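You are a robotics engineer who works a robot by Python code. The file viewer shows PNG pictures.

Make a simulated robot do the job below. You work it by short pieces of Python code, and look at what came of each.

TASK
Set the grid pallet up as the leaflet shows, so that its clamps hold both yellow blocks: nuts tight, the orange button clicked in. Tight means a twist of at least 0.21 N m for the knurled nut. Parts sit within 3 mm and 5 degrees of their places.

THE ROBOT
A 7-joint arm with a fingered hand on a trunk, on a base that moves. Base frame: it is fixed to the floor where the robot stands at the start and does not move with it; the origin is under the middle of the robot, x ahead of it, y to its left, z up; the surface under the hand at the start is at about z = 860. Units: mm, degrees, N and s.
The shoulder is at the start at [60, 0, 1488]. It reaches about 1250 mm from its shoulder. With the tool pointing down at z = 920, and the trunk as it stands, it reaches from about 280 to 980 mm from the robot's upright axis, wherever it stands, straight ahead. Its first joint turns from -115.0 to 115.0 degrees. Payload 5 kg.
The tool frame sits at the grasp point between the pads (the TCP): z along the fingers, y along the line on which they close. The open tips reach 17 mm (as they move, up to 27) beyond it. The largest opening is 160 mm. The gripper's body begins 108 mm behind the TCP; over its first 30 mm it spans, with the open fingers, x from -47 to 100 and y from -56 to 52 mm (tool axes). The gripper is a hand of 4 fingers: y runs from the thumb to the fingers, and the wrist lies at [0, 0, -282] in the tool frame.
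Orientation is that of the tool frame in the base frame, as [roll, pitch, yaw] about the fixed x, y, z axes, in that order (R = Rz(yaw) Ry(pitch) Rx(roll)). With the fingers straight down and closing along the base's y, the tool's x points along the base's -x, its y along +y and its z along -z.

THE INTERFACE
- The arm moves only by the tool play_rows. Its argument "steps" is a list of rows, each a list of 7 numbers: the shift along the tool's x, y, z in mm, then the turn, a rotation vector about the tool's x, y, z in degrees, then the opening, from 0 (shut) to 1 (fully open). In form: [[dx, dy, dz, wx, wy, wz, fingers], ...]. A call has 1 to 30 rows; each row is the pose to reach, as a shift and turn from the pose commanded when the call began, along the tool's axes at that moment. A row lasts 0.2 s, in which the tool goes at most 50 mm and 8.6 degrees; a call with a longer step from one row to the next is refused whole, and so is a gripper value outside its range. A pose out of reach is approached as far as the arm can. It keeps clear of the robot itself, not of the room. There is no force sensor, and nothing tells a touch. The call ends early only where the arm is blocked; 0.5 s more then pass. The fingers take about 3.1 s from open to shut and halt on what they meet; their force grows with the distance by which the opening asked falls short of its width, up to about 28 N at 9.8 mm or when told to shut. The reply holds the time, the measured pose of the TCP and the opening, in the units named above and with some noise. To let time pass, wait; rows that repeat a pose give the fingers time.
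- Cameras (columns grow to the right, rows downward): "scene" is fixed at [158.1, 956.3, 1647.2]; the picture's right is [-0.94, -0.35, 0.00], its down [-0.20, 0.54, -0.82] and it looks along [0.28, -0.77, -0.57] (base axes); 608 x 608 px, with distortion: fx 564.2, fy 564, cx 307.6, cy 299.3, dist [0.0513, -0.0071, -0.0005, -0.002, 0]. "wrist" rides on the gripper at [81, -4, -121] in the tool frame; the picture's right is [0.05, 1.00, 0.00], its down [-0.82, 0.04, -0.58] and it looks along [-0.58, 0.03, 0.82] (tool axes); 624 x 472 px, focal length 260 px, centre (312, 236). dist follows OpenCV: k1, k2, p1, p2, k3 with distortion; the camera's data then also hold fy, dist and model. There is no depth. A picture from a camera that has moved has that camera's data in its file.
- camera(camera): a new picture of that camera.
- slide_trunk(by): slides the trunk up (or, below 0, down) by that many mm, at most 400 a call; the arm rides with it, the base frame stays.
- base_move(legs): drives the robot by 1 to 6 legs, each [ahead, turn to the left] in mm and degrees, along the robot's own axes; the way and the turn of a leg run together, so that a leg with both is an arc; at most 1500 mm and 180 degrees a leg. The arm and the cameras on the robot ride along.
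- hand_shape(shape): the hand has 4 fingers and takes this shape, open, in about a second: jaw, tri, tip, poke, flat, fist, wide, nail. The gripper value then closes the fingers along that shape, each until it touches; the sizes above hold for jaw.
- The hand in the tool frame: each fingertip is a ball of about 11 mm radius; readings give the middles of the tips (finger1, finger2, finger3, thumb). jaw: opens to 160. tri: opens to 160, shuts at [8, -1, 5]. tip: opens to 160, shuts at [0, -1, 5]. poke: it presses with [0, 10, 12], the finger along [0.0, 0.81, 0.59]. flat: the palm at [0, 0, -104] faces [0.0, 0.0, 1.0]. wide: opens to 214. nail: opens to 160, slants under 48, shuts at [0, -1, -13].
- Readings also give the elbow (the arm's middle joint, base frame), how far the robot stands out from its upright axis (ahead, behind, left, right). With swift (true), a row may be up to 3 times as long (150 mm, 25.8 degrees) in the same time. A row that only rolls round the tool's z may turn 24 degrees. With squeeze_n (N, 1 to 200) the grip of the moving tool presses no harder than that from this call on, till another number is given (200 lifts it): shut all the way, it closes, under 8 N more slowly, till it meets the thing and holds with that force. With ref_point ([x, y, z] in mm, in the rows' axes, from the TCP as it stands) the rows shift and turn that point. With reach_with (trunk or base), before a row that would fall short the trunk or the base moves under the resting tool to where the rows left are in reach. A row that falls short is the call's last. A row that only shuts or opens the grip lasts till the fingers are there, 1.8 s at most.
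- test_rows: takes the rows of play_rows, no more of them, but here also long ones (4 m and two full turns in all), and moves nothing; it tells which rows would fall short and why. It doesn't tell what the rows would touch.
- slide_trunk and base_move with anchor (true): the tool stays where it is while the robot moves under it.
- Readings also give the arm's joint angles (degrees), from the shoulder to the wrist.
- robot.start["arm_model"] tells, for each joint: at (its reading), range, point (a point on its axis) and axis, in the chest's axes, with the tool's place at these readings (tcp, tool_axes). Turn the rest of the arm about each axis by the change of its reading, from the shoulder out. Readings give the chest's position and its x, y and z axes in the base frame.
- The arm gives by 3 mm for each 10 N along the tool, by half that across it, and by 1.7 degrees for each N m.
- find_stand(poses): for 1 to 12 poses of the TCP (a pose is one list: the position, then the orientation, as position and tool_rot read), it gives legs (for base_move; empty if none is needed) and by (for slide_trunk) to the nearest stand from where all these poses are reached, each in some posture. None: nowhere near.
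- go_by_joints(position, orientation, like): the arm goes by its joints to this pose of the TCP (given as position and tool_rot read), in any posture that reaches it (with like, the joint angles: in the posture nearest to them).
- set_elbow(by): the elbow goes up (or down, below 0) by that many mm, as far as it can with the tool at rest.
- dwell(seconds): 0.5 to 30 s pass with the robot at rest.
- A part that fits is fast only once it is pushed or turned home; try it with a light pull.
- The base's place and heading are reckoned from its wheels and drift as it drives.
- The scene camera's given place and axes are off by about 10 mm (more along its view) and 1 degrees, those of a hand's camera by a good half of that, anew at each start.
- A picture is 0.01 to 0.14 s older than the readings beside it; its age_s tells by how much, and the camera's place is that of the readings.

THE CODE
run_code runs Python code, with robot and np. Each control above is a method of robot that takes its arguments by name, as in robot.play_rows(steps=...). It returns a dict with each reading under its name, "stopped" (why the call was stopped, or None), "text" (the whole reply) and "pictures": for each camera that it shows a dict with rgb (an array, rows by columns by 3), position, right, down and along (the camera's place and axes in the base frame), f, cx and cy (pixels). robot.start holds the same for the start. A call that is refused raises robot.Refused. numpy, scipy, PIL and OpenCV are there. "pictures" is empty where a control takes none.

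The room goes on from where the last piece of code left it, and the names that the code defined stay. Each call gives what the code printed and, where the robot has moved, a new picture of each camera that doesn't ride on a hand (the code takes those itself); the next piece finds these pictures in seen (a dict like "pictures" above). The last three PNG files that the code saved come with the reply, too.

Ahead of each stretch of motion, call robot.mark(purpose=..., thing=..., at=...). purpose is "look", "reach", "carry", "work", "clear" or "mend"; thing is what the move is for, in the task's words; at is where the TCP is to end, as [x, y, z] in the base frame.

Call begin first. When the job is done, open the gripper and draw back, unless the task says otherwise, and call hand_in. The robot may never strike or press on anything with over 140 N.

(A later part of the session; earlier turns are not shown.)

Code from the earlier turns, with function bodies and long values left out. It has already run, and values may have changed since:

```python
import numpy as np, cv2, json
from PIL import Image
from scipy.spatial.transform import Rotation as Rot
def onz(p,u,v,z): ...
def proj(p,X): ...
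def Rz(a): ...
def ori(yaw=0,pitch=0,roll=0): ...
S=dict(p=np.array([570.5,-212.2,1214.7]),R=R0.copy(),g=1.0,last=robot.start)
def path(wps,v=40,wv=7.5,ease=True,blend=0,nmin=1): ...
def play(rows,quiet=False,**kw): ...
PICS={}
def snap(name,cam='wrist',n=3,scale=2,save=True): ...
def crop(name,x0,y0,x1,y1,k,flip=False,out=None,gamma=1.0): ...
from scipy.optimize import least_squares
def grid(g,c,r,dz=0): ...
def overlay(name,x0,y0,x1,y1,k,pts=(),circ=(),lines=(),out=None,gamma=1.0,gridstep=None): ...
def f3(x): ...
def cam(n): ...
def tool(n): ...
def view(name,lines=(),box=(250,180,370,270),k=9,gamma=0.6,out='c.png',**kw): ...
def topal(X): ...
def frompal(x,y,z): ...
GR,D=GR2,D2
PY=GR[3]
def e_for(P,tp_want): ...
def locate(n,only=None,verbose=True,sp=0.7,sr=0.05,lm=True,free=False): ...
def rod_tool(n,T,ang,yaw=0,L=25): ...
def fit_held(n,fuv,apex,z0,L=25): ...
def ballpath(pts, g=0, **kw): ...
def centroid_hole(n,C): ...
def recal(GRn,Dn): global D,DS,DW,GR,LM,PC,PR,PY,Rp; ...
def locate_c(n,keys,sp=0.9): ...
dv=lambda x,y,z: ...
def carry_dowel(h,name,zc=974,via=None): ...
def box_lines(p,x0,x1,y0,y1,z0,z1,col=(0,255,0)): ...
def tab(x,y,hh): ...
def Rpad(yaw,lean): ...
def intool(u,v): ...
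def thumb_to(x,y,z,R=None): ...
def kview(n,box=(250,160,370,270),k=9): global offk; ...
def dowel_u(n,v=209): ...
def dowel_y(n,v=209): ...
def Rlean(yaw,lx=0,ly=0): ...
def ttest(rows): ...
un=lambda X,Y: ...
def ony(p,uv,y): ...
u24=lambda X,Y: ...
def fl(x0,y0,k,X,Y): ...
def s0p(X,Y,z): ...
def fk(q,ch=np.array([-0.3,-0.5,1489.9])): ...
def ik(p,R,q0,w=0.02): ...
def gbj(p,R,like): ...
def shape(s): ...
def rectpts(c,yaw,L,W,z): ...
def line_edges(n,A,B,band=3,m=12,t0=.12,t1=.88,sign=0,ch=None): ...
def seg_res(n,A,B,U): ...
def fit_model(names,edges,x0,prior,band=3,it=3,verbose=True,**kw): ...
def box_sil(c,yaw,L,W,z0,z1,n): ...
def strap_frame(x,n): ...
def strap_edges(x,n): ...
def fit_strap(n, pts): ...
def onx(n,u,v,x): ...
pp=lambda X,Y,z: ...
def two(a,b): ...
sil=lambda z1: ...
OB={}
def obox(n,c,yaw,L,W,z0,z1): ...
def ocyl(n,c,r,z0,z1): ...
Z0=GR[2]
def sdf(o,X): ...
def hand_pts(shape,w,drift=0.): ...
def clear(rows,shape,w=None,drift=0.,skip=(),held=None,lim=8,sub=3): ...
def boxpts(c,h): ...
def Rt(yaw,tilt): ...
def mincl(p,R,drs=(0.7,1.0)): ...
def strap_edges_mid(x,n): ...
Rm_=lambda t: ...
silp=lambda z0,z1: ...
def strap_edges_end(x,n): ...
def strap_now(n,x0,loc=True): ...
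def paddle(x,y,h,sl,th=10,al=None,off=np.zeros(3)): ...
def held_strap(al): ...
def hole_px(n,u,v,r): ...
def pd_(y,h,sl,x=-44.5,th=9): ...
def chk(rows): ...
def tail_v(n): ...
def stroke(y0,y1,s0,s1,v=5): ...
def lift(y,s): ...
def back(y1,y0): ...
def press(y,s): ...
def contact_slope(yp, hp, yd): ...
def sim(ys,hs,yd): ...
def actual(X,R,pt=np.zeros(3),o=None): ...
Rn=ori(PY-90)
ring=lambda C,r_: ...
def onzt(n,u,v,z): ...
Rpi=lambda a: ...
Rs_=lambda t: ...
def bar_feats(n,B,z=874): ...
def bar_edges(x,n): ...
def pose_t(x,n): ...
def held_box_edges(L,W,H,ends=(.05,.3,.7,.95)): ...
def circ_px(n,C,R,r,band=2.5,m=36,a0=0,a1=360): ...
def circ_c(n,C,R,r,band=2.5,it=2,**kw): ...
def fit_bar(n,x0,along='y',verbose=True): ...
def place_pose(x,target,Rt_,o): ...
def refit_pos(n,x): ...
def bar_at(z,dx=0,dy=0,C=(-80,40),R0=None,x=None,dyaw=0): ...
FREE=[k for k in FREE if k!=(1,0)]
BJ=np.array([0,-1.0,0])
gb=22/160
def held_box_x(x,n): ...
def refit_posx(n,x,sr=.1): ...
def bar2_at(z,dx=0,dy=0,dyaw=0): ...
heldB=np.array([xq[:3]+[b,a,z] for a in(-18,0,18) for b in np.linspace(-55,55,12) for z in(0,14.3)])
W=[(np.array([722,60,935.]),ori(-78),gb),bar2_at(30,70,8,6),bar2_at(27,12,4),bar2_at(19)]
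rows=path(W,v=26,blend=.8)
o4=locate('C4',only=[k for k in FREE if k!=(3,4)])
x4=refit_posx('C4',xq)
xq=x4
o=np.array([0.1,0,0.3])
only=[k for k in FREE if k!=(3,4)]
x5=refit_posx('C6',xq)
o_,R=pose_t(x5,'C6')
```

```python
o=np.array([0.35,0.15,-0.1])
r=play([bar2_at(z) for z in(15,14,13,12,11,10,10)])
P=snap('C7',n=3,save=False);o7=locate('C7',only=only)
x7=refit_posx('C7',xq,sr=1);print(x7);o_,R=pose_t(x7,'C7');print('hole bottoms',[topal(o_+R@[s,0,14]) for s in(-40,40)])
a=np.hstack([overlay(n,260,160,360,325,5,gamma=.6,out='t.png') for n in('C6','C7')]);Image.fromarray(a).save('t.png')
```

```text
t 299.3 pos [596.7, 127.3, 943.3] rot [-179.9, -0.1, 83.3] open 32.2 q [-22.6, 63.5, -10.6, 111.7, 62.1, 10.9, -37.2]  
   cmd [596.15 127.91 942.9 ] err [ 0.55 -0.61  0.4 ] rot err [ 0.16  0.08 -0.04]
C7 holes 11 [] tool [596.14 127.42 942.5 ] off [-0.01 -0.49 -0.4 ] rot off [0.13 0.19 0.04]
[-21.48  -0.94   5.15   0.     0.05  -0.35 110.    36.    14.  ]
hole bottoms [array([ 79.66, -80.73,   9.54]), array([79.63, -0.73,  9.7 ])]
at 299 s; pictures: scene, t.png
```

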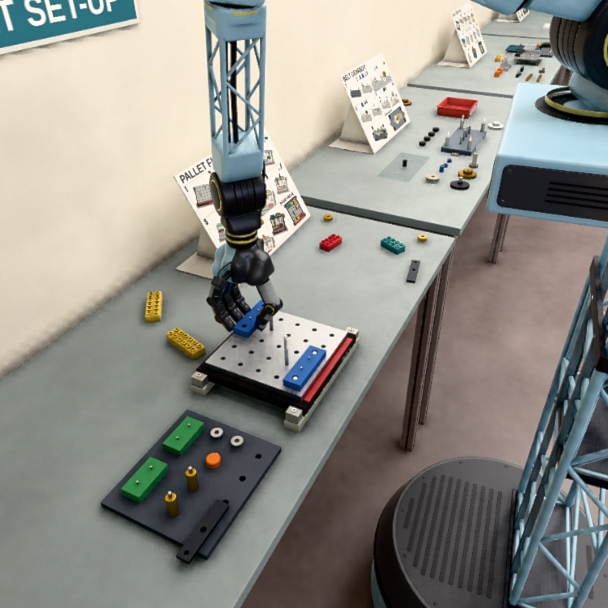

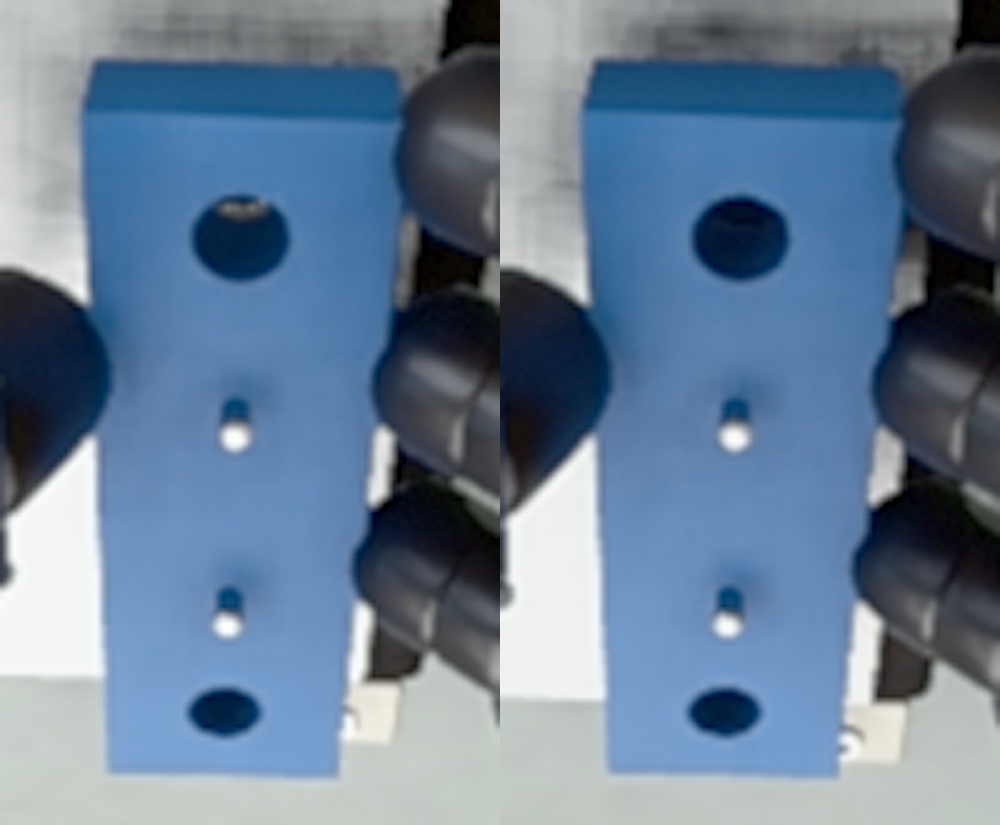

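```python
o=np.array([0.1,-0.2,-0.3])
r=play([bar2_at(z) for z in(7.5,5,2.7,1.3,0.7,0.7)])
robot.mark(purpose='clear',thing='blue bar',at=list(map(float,frompal(84,-10,70))))
r=play([(S['p'],S['R'],46/160)]*2);print(r['fingertips'])
P=snap('C8',n=4,save=False);o8=locate('C8',only=only)
x8=refit_posx('C8',xq+np.r_[0,0,1,0,0,0,0,0,0],sr=.1);o_,R=pose_t(x8,'C8');print('hole bottoms',[topal(o_+R@[s,0,14]) for s in(-40,40)])
c=cam('C8');view('C8',[proj(c,e) for e in box_sil(frompal(80,-40,0),PY+90,110,36,Z0,Z0+14,'C8')],box=(250,160,370,325),k=6,gamma=.6)
for k in[(1,4),(1,3),(2,3),(1,2)]: print(k,circ_c('C8',grid(GR,*k),np.eye(3),5.2)[1:3])
print([circ_c('Q1',grid(GR,*k),np.eye(3),5.2)[1] for k in[(0,1),(0,2),(0,3)]])
```

```text
t 300.7 pos [596.5, 128.4, 933.3] rot [-179.9, -0.1, 83.3] open 32.2 q [-22.2, 64.4, -10.0, 111.1, 62.2, 10.4, -37.3]  
   cmd [596.4  128.26 933.8 ] err [ 0.1   0.14 -0.5 ] rot err [ 0.16  0.08 -0.04]
t 302.1 pos [596.6, 128.7, 934.1] rot [-179.9, -0.1, 83.3] open 46.1 q [-22.2, 64.5, -10.0, 111.0, 62.2, 10.4, -37.3]  
   cmd [596.4  128.26 933.8 ] err [0.2  0.44 0.3 ] rot err [ 0.16  0.08 -0.04]
[[30.1, 34.3, 6.6], [0.6, 32.9, 6.0], [-30.2, 32.8, 6.2], [0.0, -36.2, 4.7]]
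C8 holes 9 [] tool [596.54 128.45 933.15] off [ 0.14  0.19 -0.65] rot off [0.19 0.2  0.04]
hole bottoms [array([ 79.55, -79.76,  -0.2 ]), array([79.72,  0.24,  0.04])]
(1, 4) (np.float64(4.959328781017373), 0.032520359585003274)
(1, 3) (np.float64(4.9610832470805715), 0.05495757535669024)
(2, 3) (np.float64(4.919270361972517), 0.060710762236520194)
(1, 2) (np.float64(4.952764485128675), 0.05258234889418128)
[np.float64(5.0140275649023405), np.float64(5.022665155775077), np.float64(5.053523720577802)]
at 302 s; pictures: scene, c.png
```

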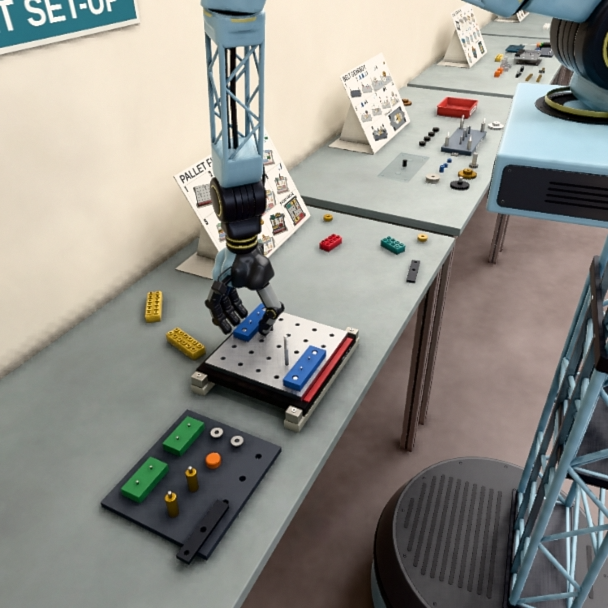

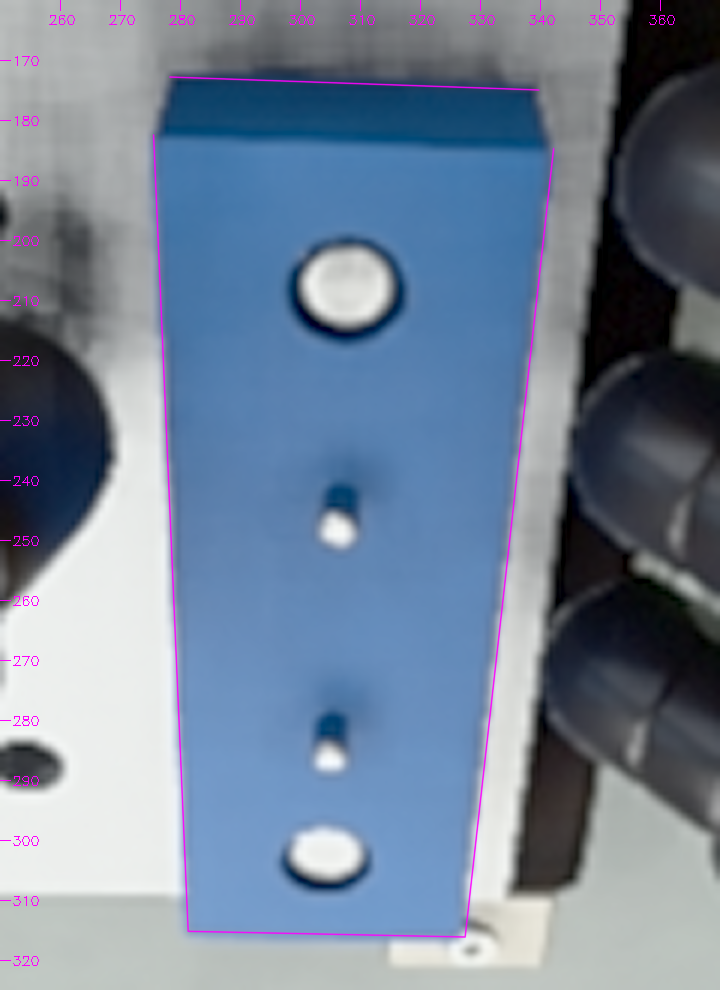

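```python
obox('blueB',frompal(80,-40,0),PY+90,110,36,Z0,Z0+14)
for s in(-16,16): ocyl('pinB%d'%s,frompal(80,-40+s,0),2.3,Z0+14,Z0+21)
for k in('dowel24','dowel44'): del OB[k]
FREE=[k for k in FREE if k!=(3,4)]
crop('L1',0,0,624,472,3,flip=True,out='t.png')
ZR=872.0
def box_edges(z0):
    def E(x,n):
        T=rectpts(x[:2],x[2],x[3],x[4],z0+x[5]);B=rectpts(x[:2],x[2],x[3],x[4],z0);o_=cam(n)['position'];E=[(T[i],T[(i+1)%4]) for i in range(4)]
        for i in range(4):
            a,b=T[i],T[(i+1)%4];nr=(a+b)/2-np.mean(T,0)
            if (o_-(a+b)/2)@nr/np.linalg.norm(nr)>25: E.append((B[i],B[(i+1)%4]))
        return E
    return E
c0=frompal(51,251,0);G0=fit_model(['R9','R8'],box_edges(ZR),[c0[0],c0[1],PY+90,72,36,14],[5,5,3,4,3,2],band=3);print(topal([*G0[:2],Z0]))
c0=frompal(50,351,0);G1=fit_model(['R9','R8','Q7'],box_edges(ZR),[c0[0],c0[1],PY+90,72,36,14],[5,5,3,4,3,2],band=3);print(topal([*G1[:2],Z0]))
c=cam('R9');view('R9',[proj(c,e) for G in(G0,G1) for e in box_edges(ZR)(G,'R9')],box=(195,270,400,420),k=8,gamma=.6)
```

```text
fit [594.99 398.7   83.94  70.43  35.96  15.16] rms px 0.23 n [11, 12, 12, 12, 12, 12, 12, 12, 12, 12, 9, 12]
[ 49.9  250.23   0.  ]
fit [606.55 497.76  83.78  71.14  34.66  15.19] rms px 0.71 n [12, 12, 12, 12, 10, 12, 12, 12, 12, 11, 10, 12, 12, 9, 12]
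[ 50.52 349.96   0.  ]
at 302 s; pictures: t.png, c.png
```

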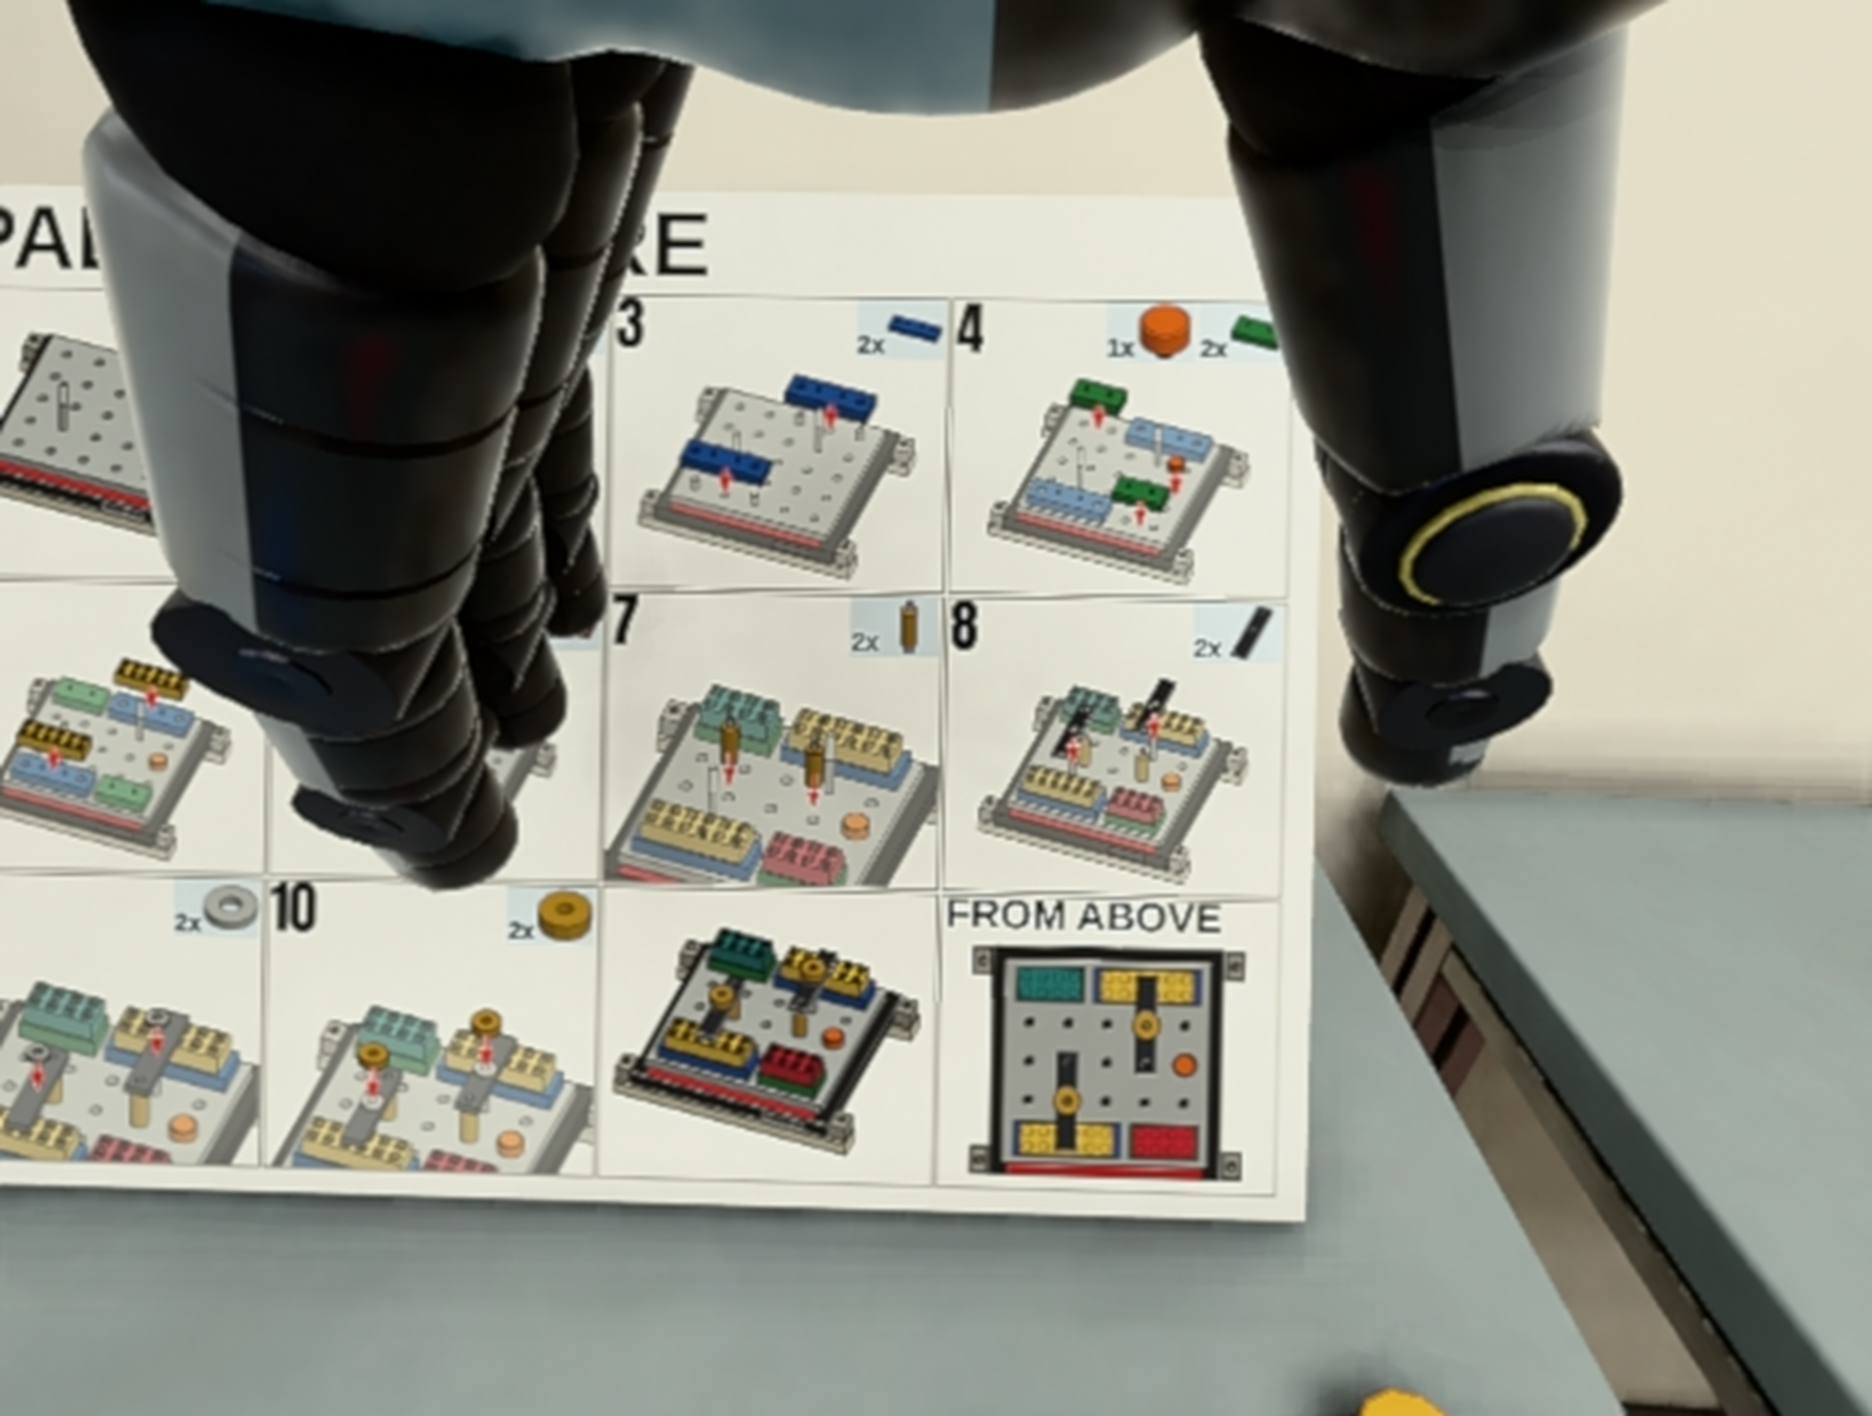

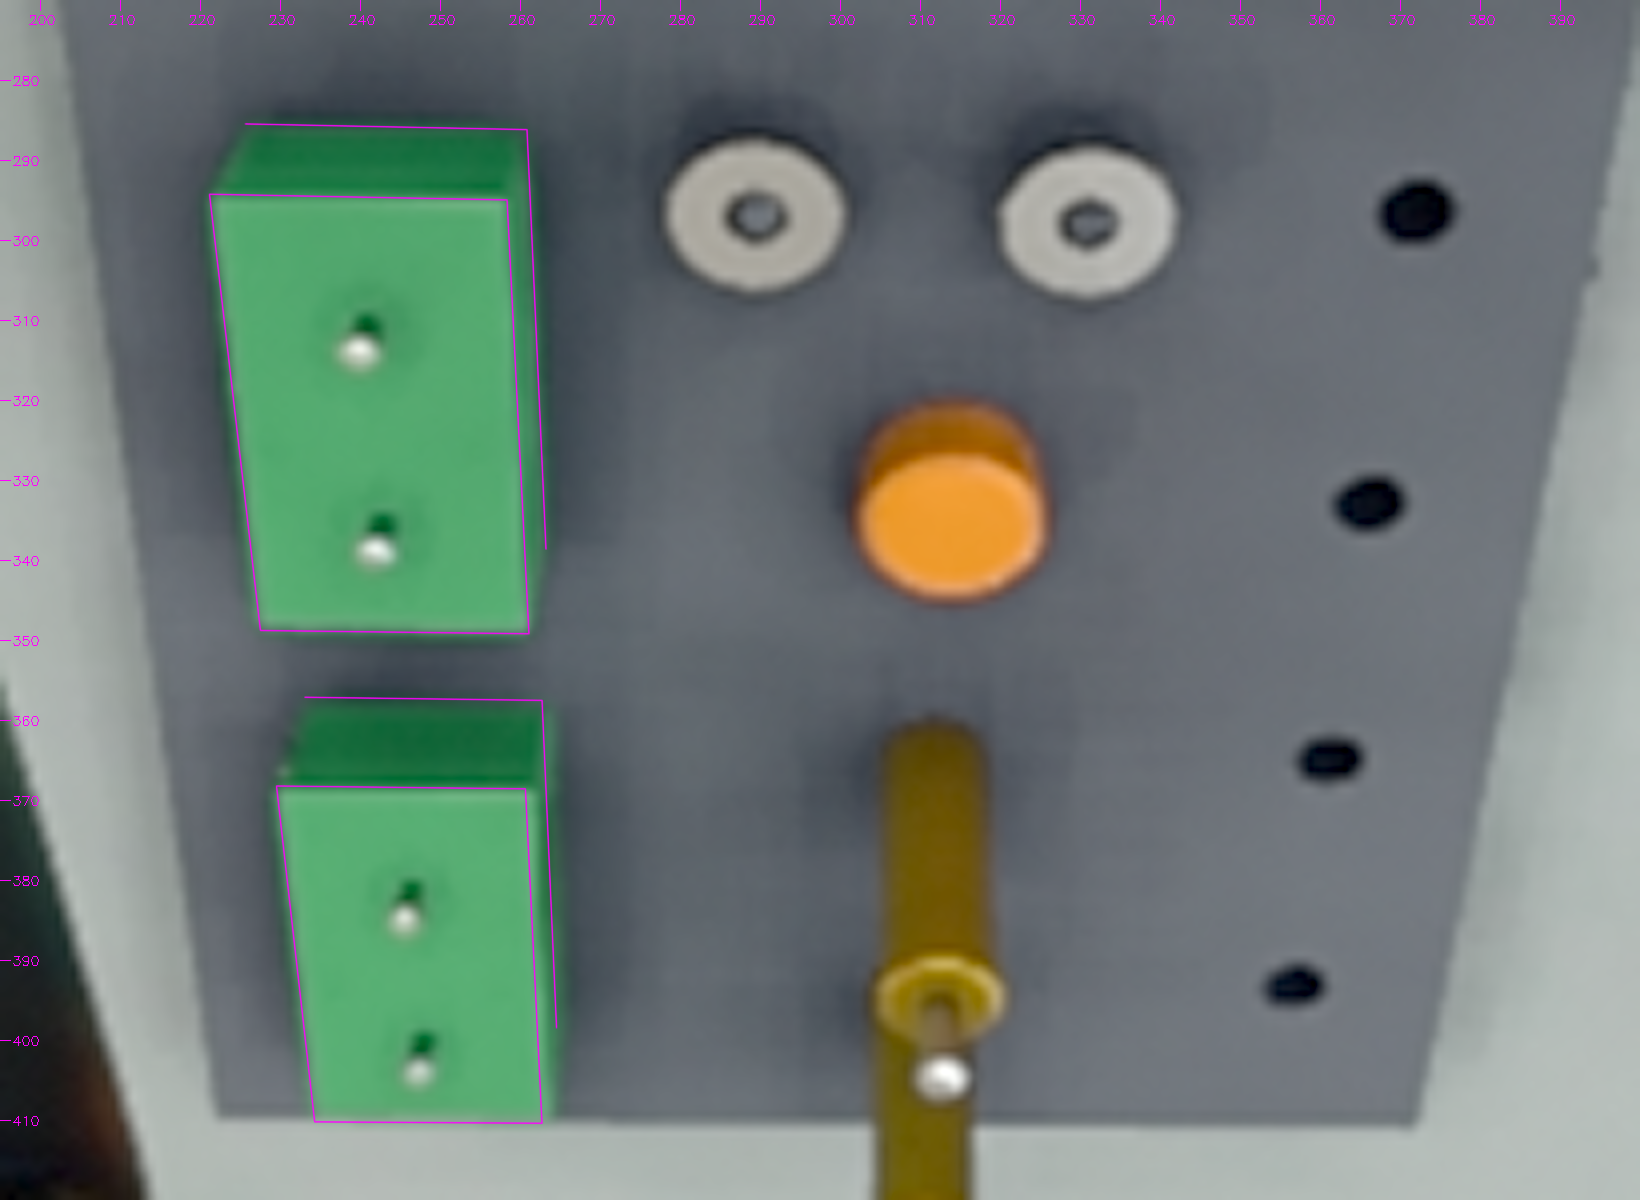

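```python
ZRp=ZR-Z0
obox('green0',frompal(50,250,0),PY+90,70,36,ZR,ZR+21);obox('green1',frompal(50,350,0),PY+90,70,36,ZR,ZR+21)
o=np.array([0,0,-0.6]);g_=50/160
robot.mark(purpose='reach',thing='green rest',at=list(map(float,frompal(50,250,ZRp+19))))
pH=actual(frompal(50,250,ZRp+46),Rn,BJ,o)
W=[(S['p']+dv(0,2,26),Rn,47/160),(frompal(72,90,50),Rn,g_),(frompal(52,230,30),Rn,g_),(pH,Rn,g_)]
rows=path(W,v=36,blend=.8);clear(rows,'jaw',lim=8);clear([(pH-[0,0,27],Rn,g_)],'jaw')
r=play(rows+[rows[-1]])
P=snap('J1',n=4);o1=locate('J1');c=cam('J1')
xg=fit_model(['J1'],box_edges(ZR),[*frompal(50,250,0)[:2],PY+90,70,36,14],[3,3,3,2,2,2],band=3);print(topal([*xg[:2],Z0]),xg[2]-PY)
```

```text
clear: stud3-th0 7.3@0
clear: tray-f1nail 0.5@0, tray-f2nail 0.5@0, tray-thnail 0.5@0, tray-f3nail 0.5@0, green0-th0 7.1@0, green0-f10 7.8@0, green0-f20 7.8@0, green0-f30 7.8@0
t 304.6 pos [597.1, 399.1, 919.9] rot [-179.9, -0.1, 83.3] open 49.1 q [-54.9, 73.1, -24.6, 92.3, 57.5, 28.4, -0.2]  
   cmd [596.06 398.35 918.6 ] err [1.04 0.75 1.3 ] rot err [ 0.11  0.09 -0.41]
J1 holes 6 [] tool [596.61 399.06 918.64] off [0.55 0.71 0.04] rot off [-0.04  0.17 -0.33]
fit [595.   398.63  83.68  69.05  35.45  16.1 ] rms px 0.13 n [12, 12, 12, 12, 12]
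[ 49.91 250.16   0.  ] 89.97656597698872
at 305 s; pictures: scene, J1.png
```

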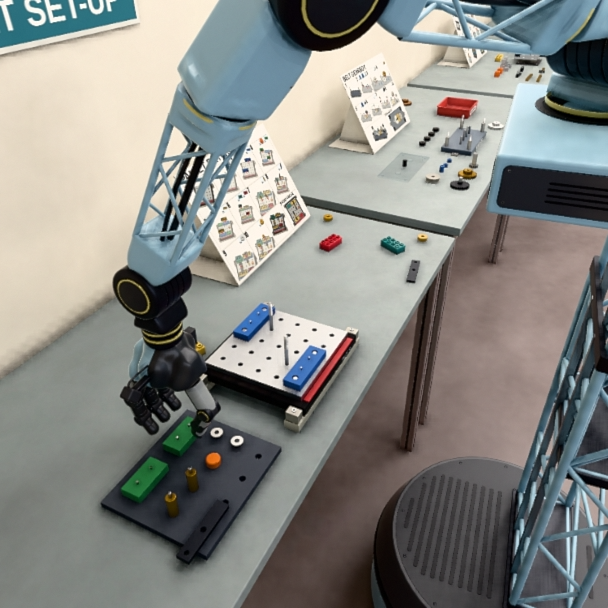

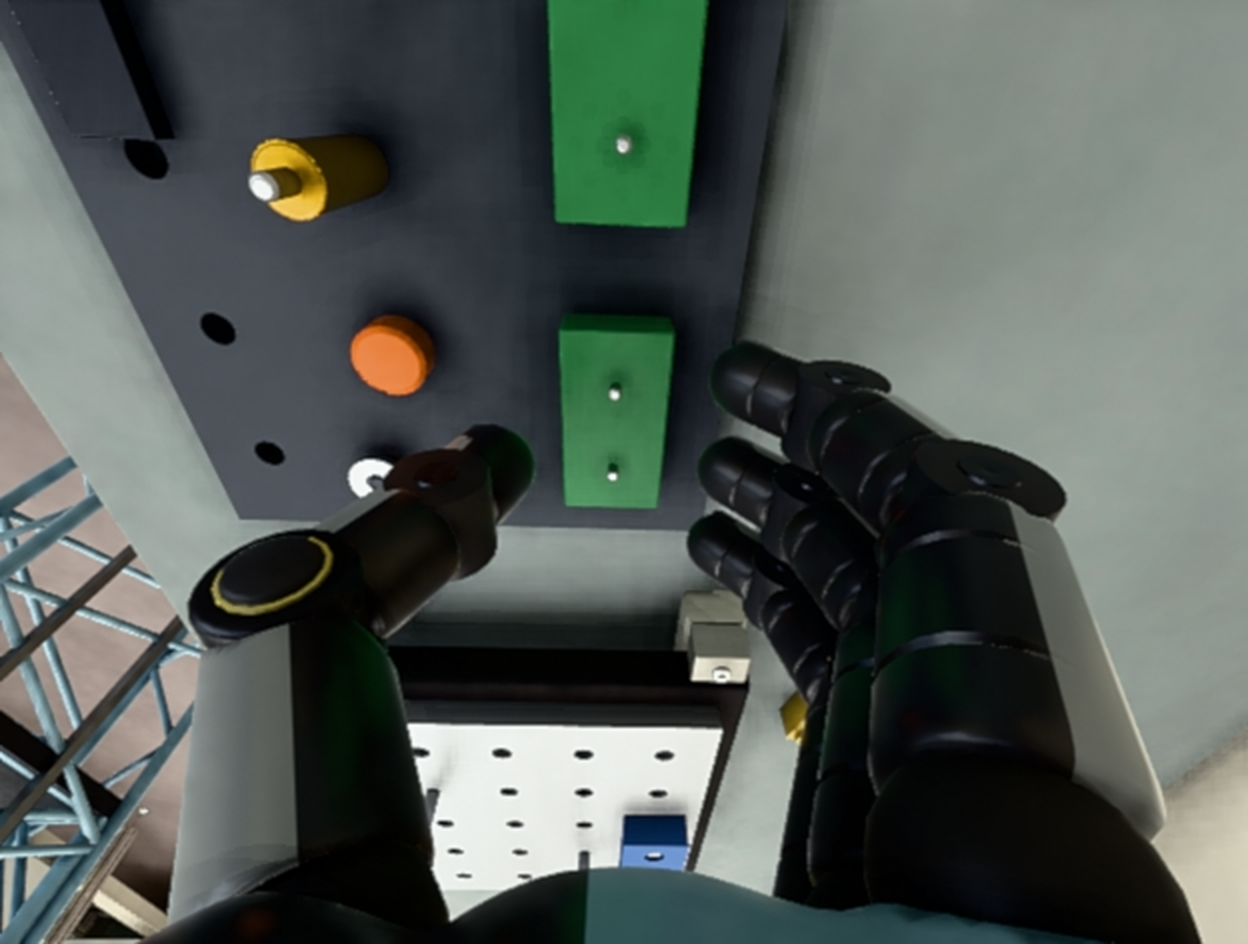

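```python
o=np.array([0.2,0.2,-0.4]);Rg_=Rz(0.2)@Rn
pG=actual(frompal(50,250,ZRp+19.5),Rg_,BJ,o)
r=play([(pG+[0,0,z],Rg_,g_) for z in(19,10,4,1,0,0)],quiet=True)
snap('J2',n=4,save=False);locate('J2')
r=play([(pG,Rg_,gb)]*6,squeeze_n=20);print(r['fingertips'])
snap('J3',n=4,save=False);locate('J3')
r=play([(pG+[0,0,z],Rg_,gb) for z in(2,5,9,14,22,32,40,42)]);print(r['fingertips'])
snap('J4',n=4,save=False);locate('J4')
a=np.hstack([overlay(n,255,140,365,300,5,gamma=.6,out='t.png') for n in('J2','J3','J4')]);Image.fromarray(a).save('t.png')
snap('sJ4',cam='scene',n=8,save=False);crop('sJ4',130,370,250,470,12,out='c.png',gamma=.7)
```

```text
J2 holes 5 [] tool [596.63 397.58 891.41] off [ 0.77 -0.57 -0.49] rot off [-0.03  0.19 -0.01]
t 308.1 pos [596.2, 399.0, 892.4] rot [-179.9, -0.1, 84.0] open 32.3 q [-53.8, 75.6, -23.2, 90.4, 57.7, 27.0, -0.8]  
   cmd [595.86 398.16 891.9 ] err [0.34 0.84 0.5 ] rot err [0.11 0.09 0.09]
[[30.3, 25.4, 6.0], [0.6, 24.6, 6.2], [-30.3, 26.7, 6.3], [-0.3, -27.5, 3.7]]
J3 holes 2 [] tool [596.52 398.54 891.26] off [ 0.66  0.39 -0.64] rot off [-0.04  0.17  0.01]
t 310.0 pos [597.2, 398.5, 933.8] rot [-179.9, -0.1, 84.0] open 32.3 q [-55.2, 71.6, -25.1, 93.5, 57.2, 28.8, -0.8]  
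   cmd [595.86 398.16 933.9 ] err [ 1.34  0.34 -0.1 ] rot err [0.11 0.09 0.09]
[[30.3, 25.4, 6.0], [0.6, 24.6, 6.2], [-30.3, 26.7, 6.3], [-0.3, -27.5, 3.7]]
J4 holes 7 ['w0'] tool [596.73 397.92 934.16] off [ 0.86 -0.23  0.26] rot off [ 0.07  0.19 -0.  ]
at 310 s; pictures: scene, t.png, c.png
```

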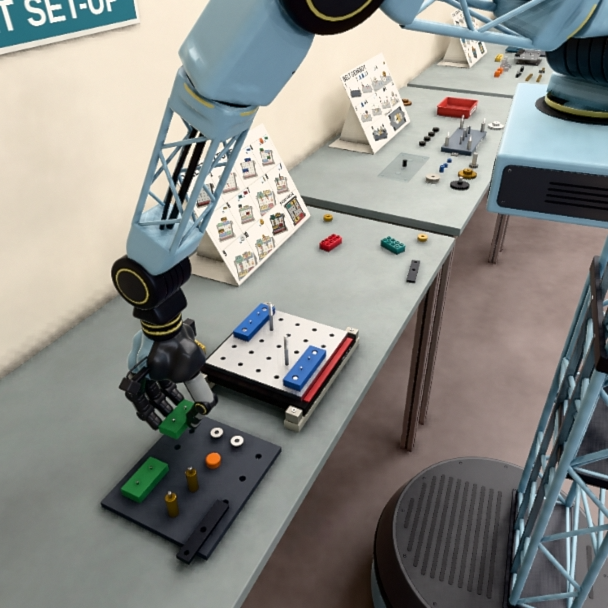

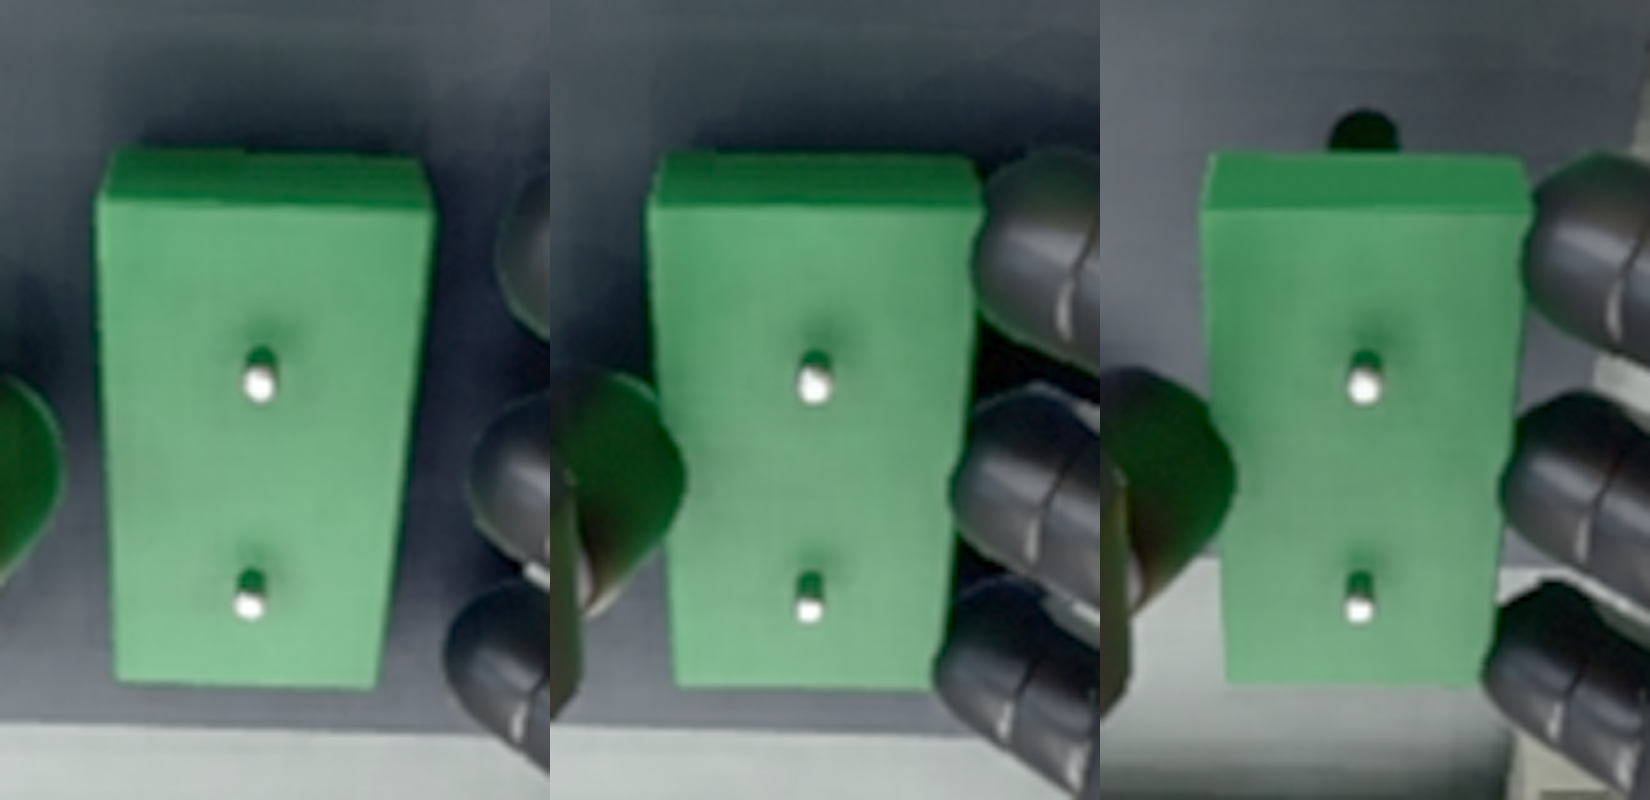

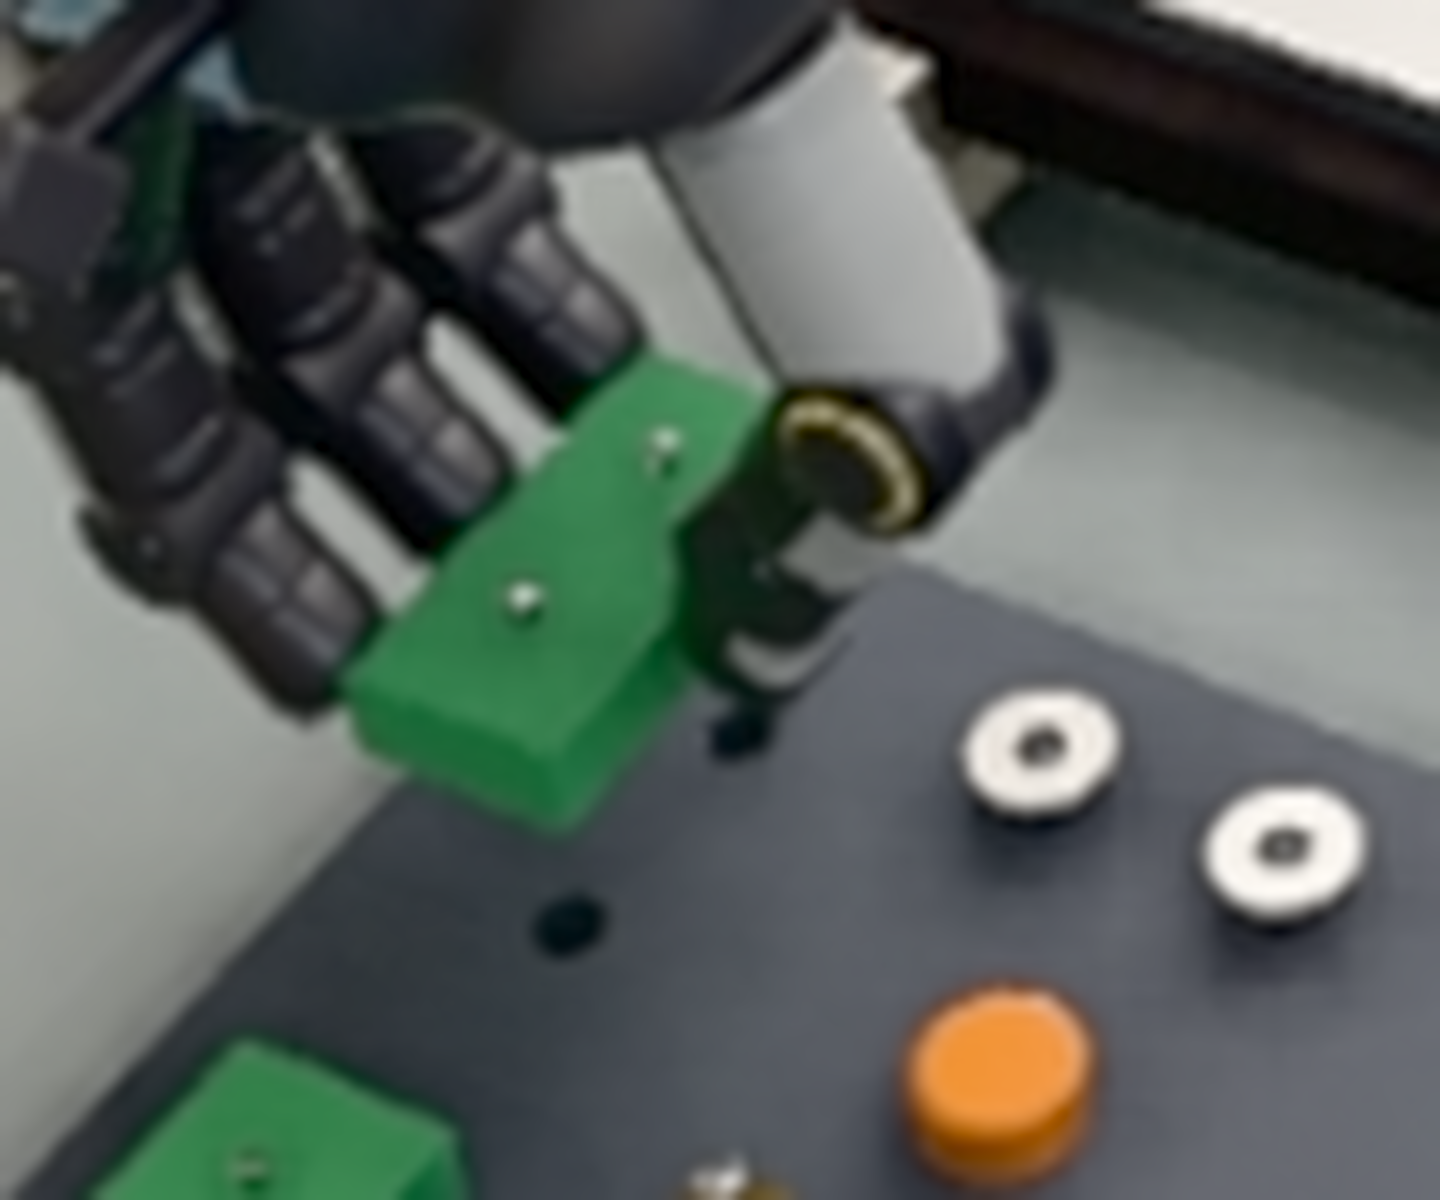

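```python
c=cam('J4');print('tray hole',topal(onz(c,307.6,169.4,ZR)))
def pin_px(n,u,v,r=4):
    im=PICS[n]['avg'].min(2)
    for it in range(3):
        y0,x0=int(v)-r-1,int(u)-r-1;a=im[y0:y0+2*r+3,x0:x0+2*r+3];w=np.clip(a-(0.35*a.max()+0.65*np.median(a)),0,None);w=np.minimum(w,0.6*w.max())
        yy,xx=np.mgrid[:a.shape[0],:a.shape[1]];u,v=x0+.5+(w*xx).sum()/w.sum(),y0+.5+(w*yy).sum()/w.sum()
    return np.array([u,v])
def green_edges(x,n):
    L,W,H=x[6:9];o_,R=pose_t(x,n);P_=lambda a,b,z=0:o_+R@[a*L/2,b*W/2,z]
    return [(P_(1,-1),P_(1,1),.1,.85),(P_(1,-1,H),P_(1,1,H),.1,.85),(P_(-1,-1),P_(-1,1),.1,.85),(P_(1,-1),P_(-1,-1),.02,.25),(P_(1,-1),P_(-1,-1),.82,.97),(P_(1,1),P_(-1,1),.26,.34)]
def fit_green(n,x0,fixpose=False,sr=(.4,.25,2),sz=1.0,usee=True):
    "x: pose(6), L,W,H, pin height, pin x shift"
    x0=np.array(x0,float);x=x0.copy()
    pins=lambda x_:proj(cam(n),[pose_t(x_,n)[0]+pose_t(x_,n)[1]@[s+x_[10],x_[11],-x_[9]] for s in(-16,16)])
    for it in range(2):
        U=np.array([pin_px(n,*u) for u in pins(x)])
        obs=[(j,line_edges(n,*e[:2],2.5,t0=e[2],t1=e[3])) for j,e in enumerate(green_edges(x,n))] if usee else [];obs=[o for o in obs if len(o[1])]
        sg=np.r_[[.01]*6,[2,2,2,2,2,2]] if fixpose else np.r_[3,3,sz,sr,[.01]*6]
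        def f(x_):
            EE=green_edges(x_,n);return np.concatenate([seg_res(n,EE[j][0],EE[j][1],V)/.6 for j,V in obs]+[(pins(x_)-U).ravel()/.1,(x_-x0)/sg])
        o_=least_squares(f,x,loss='soft_l1');x=o_.x
    print(n,x.round(2),U.round(2).tolist());return x
def in_tool(n,C,R):
    tp,tR=tool(n);return np.r_[tR.T@(C-tp),Rot.from_matrix(tR.T@R).as_rotvec(degrees=True)]
x2=fit_green('J2',np.r_[in_tool('J2',frompal(50,250,ZRp+14),Rn),70,36,14,6,0,0],fixpose=True)
x3=fit_green('J3',x2);x4=fit_green('J4',x3)
o_,R=pose_t(x3,'J3');print(topal(o_)-[0,0,ZRp])
```

```text
tray hole [ 49.58 269.72 -41.72]
J2 [ 0.71 -1.63  5.41 -0.19  0.05  0.19 68.24 36.04 14.95  7.04 -0.44 -0.3 ] [[304.75, 261.5], [306.75, 217.34]]
J3 [ 0.65 -0.92  4.44  1.41 -1.47 -1.26 68.24 36.04 14.95  7.04 -0.44 -0.3 ] [[306.94, 262.46], [307.74, 217.64]]
J4 [ 0.16 -1.    5.18  2.19 -1.44 -1.09 68.25 36.04 14.95  7.03 -0.44 -0.3 ] [[306.9, 262.38], [307.78, 217.81]]
[ 50.5  250.88  14.82]
at 310 s; pictures: none, as the robot has not moved
```

```python
import inspect
names=[k for k,v in globals().items() if callable(v) and getattr(v,'__module__',None)=='__main__' or (inspect.isfunction(v) and not k.startswith('_'))]
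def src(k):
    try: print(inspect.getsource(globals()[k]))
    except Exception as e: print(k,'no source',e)
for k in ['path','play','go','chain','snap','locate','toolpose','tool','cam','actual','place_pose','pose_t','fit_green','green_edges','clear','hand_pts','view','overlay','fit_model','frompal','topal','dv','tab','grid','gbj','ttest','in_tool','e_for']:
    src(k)
```

```text
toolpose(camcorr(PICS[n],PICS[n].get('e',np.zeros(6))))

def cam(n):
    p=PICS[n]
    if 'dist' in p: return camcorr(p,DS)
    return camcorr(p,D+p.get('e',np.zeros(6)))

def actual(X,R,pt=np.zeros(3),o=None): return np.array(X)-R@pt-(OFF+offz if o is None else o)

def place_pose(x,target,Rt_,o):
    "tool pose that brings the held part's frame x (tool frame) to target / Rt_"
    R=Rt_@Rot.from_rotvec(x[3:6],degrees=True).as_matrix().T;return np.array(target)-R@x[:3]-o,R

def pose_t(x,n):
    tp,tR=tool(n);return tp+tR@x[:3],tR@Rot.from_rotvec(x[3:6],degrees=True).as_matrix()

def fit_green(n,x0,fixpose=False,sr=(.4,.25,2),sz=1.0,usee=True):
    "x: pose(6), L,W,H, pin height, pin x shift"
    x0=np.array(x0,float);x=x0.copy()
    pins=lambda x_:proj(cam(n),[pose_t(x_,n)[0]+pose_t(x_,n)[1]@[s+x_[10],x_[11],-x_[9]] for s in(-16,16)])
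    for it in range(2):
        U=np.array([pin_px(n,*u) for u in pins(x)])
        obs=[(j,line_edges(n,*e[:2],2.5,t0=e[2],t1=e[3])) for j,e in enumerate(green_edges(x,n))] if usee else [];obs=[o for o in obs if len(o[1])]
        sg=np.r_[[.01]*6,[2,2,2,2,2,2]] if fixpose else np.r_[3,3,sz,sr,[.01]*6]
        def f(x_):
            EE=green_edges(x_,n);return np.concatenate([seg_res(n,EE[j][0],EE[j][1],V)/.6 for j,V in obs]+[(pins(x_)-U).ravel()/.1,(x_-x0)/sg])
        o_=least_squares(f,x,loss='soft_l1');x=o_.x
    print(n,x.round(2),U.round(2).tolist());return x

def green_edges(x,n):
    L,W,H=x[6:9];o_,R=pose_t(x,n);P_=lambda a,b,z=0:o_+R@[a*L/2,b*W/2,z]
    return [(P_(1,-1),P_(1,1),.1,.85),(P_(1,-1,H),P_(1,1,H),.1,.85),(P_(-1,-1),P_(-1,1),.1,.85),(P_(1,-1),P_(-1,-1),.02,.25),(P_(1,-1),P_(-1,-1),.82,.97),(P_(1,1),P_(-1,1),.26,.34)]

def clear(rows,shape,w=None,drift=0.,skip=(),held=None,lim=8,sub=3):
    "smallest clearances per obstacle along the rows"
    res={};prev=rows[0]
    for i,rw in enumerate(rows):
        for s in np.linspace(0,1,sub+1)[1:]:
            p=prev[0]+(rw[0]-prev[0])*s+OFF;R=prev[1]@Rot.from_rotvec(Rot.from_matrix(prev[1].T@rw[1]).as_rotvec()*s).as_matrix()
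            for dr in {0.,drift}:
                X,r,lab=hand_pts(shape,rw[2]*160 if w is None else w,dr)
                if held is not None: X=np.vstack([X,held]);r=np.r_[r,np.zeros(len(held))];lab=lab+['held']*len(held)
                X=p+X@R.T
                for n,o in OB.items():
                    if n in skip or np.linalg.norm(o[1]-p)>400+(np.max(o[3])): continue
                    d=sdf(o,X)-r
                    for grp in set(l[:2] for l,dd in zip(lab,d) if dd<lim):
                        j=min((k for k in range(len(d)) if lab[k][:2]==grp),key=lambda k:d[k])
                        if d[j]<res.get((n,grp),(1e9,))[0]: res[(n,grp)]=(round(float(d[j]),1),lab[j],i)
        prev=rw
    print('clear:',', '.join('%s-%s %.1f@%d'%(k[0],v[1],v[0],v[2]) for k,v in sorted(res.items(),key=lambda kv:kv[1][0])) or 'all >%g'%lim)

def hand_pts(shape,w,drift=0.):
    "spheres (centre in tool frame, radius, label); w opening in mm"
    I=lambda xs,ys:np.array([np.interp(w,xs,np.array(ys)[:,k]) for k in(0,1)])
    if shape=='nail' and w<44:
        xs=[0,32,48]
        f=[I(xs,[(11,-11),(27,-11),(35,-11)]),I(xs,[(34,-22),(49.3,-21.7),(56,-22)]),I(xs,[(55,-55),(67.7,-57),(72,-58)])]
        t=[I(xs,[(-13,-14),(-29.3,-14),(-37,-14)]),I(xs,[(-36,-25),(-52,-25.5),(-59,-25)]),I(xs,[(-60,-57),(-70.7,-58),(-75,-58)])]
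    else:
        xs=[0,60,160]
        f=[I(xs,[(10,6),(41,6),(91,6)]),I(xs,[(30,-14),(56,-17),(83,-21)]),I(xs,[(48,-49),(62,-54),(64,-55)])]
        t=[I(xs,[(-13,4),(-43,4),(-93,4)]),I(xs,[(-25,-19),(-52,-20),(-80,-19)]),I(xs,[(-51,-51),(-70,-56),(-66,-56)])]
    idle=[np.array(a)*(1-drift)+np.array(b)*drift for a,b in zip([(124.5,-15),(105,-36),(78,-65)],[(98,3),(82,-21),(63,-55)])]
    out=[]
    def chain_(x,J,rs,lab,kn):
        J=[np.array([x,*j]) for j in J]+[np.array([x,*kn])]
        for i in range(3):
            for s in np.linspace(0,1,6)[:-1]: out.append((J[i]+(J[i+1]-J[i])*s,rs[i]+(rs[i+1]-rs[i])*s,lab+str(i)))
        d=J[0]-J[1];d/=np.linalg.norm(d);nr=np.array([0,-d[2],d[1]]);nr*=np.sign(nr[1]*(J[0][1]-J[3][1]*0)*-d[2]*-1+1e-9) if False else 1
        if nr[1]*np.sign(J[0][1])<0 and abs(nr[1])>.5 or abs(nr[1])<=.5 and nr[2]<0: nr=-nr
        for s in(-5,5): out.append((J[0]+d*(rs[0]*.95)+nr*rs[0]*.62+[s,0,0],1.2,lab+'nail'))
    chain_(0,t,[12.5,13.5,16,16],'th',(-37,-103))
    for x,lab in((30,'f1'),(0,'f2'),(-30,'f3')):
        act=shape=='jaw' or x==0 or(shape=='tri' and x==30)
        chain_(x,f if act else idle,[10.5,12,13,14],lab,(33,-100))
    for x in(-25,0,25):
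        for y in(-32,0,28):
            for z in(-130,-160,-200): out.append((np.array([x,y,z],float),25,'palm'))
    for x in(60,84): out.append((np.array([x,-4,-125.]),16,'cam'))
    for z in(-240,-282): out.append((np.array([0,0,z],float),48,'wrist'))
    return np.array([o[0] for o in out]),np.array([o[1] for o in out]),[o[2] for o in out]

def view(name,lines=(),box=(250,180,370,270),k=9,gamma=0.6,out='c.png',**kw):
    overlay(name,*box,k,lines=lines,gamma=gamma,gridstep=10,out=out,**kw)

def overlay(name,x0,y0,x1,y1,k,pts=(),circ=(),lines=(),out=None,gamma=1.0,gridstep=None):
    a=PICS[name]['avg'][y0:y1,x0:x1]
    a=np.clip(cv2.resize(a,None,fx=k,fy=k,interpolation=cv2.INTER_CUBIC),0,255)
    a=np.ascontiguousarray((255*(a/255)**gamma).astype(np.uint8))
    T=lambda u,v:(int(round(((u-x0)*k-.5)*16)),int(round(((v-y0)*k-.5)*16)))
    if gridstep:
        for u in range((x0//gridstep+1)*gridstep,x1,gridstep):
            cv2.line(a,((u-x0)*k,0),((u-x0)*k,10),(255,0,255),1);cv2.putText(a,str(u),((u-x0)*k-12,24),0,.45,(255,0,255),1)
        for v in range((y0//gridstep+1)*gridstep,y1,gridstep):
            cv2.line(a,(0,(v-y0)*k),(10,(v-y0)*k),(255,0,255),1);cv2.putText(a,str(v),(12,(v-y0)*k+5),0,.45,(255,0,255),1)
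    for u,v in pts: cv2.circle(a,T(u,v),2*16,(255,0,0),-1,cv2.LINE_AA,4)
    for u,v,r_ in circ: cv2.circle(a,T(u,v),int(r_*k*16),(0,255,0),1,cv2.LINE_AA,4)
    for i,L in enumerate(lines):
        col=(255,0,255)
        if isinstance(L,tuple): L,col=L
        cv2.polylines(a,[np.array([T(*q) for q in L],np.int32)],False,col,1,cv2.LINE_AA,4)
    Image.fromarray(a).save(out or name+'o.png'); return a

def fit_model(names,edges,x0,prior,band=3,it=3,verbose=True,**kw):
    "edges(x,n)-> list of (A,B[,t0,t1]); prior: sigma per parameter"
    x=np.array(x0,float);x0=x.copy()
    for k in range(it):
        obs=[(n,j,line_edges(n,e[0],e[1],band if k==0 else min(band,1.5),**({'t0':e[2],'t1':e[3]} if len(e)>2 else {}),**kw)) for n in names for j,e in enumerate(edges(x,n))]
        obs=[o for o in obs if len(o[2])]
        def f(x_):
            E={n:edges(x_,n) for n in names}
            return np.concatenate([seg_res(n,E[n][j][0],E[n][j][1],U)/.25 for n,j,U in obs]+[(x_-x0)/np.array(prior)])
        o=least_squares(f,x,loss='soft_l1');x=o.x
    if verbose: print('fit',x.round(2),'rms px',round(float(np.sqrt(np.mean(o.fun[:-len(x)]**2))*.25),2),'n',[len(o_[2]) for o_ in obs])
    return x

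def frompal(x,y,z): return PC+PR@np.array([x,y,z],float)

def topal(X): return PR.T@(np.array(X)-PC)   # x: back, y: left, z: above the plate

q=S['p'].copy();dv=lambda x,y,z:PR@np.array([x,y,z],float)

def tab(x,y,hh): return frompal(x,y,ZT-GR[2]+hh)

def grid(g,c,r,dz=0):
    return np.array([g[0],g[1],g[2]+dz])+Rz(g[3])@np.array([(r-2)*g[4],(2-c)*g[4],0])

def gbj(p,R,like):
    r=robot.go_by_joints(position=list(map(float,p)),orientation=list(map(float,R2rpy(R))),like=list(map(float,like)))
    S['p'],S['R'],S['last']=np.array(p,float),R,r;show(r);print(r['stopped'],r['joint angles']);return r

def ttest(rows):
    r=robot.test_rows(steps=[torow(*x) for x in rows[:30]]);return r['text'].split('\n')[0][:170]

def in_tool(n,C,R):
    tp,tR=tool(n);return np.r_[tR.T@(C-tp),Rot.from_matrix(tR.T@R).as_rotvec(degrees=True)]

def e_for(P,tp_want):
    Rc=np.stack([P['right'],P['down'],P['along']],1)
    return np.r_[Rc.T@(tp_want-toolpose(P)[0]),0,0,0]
at 310 s; pictures: none, as the robot has not moved
```

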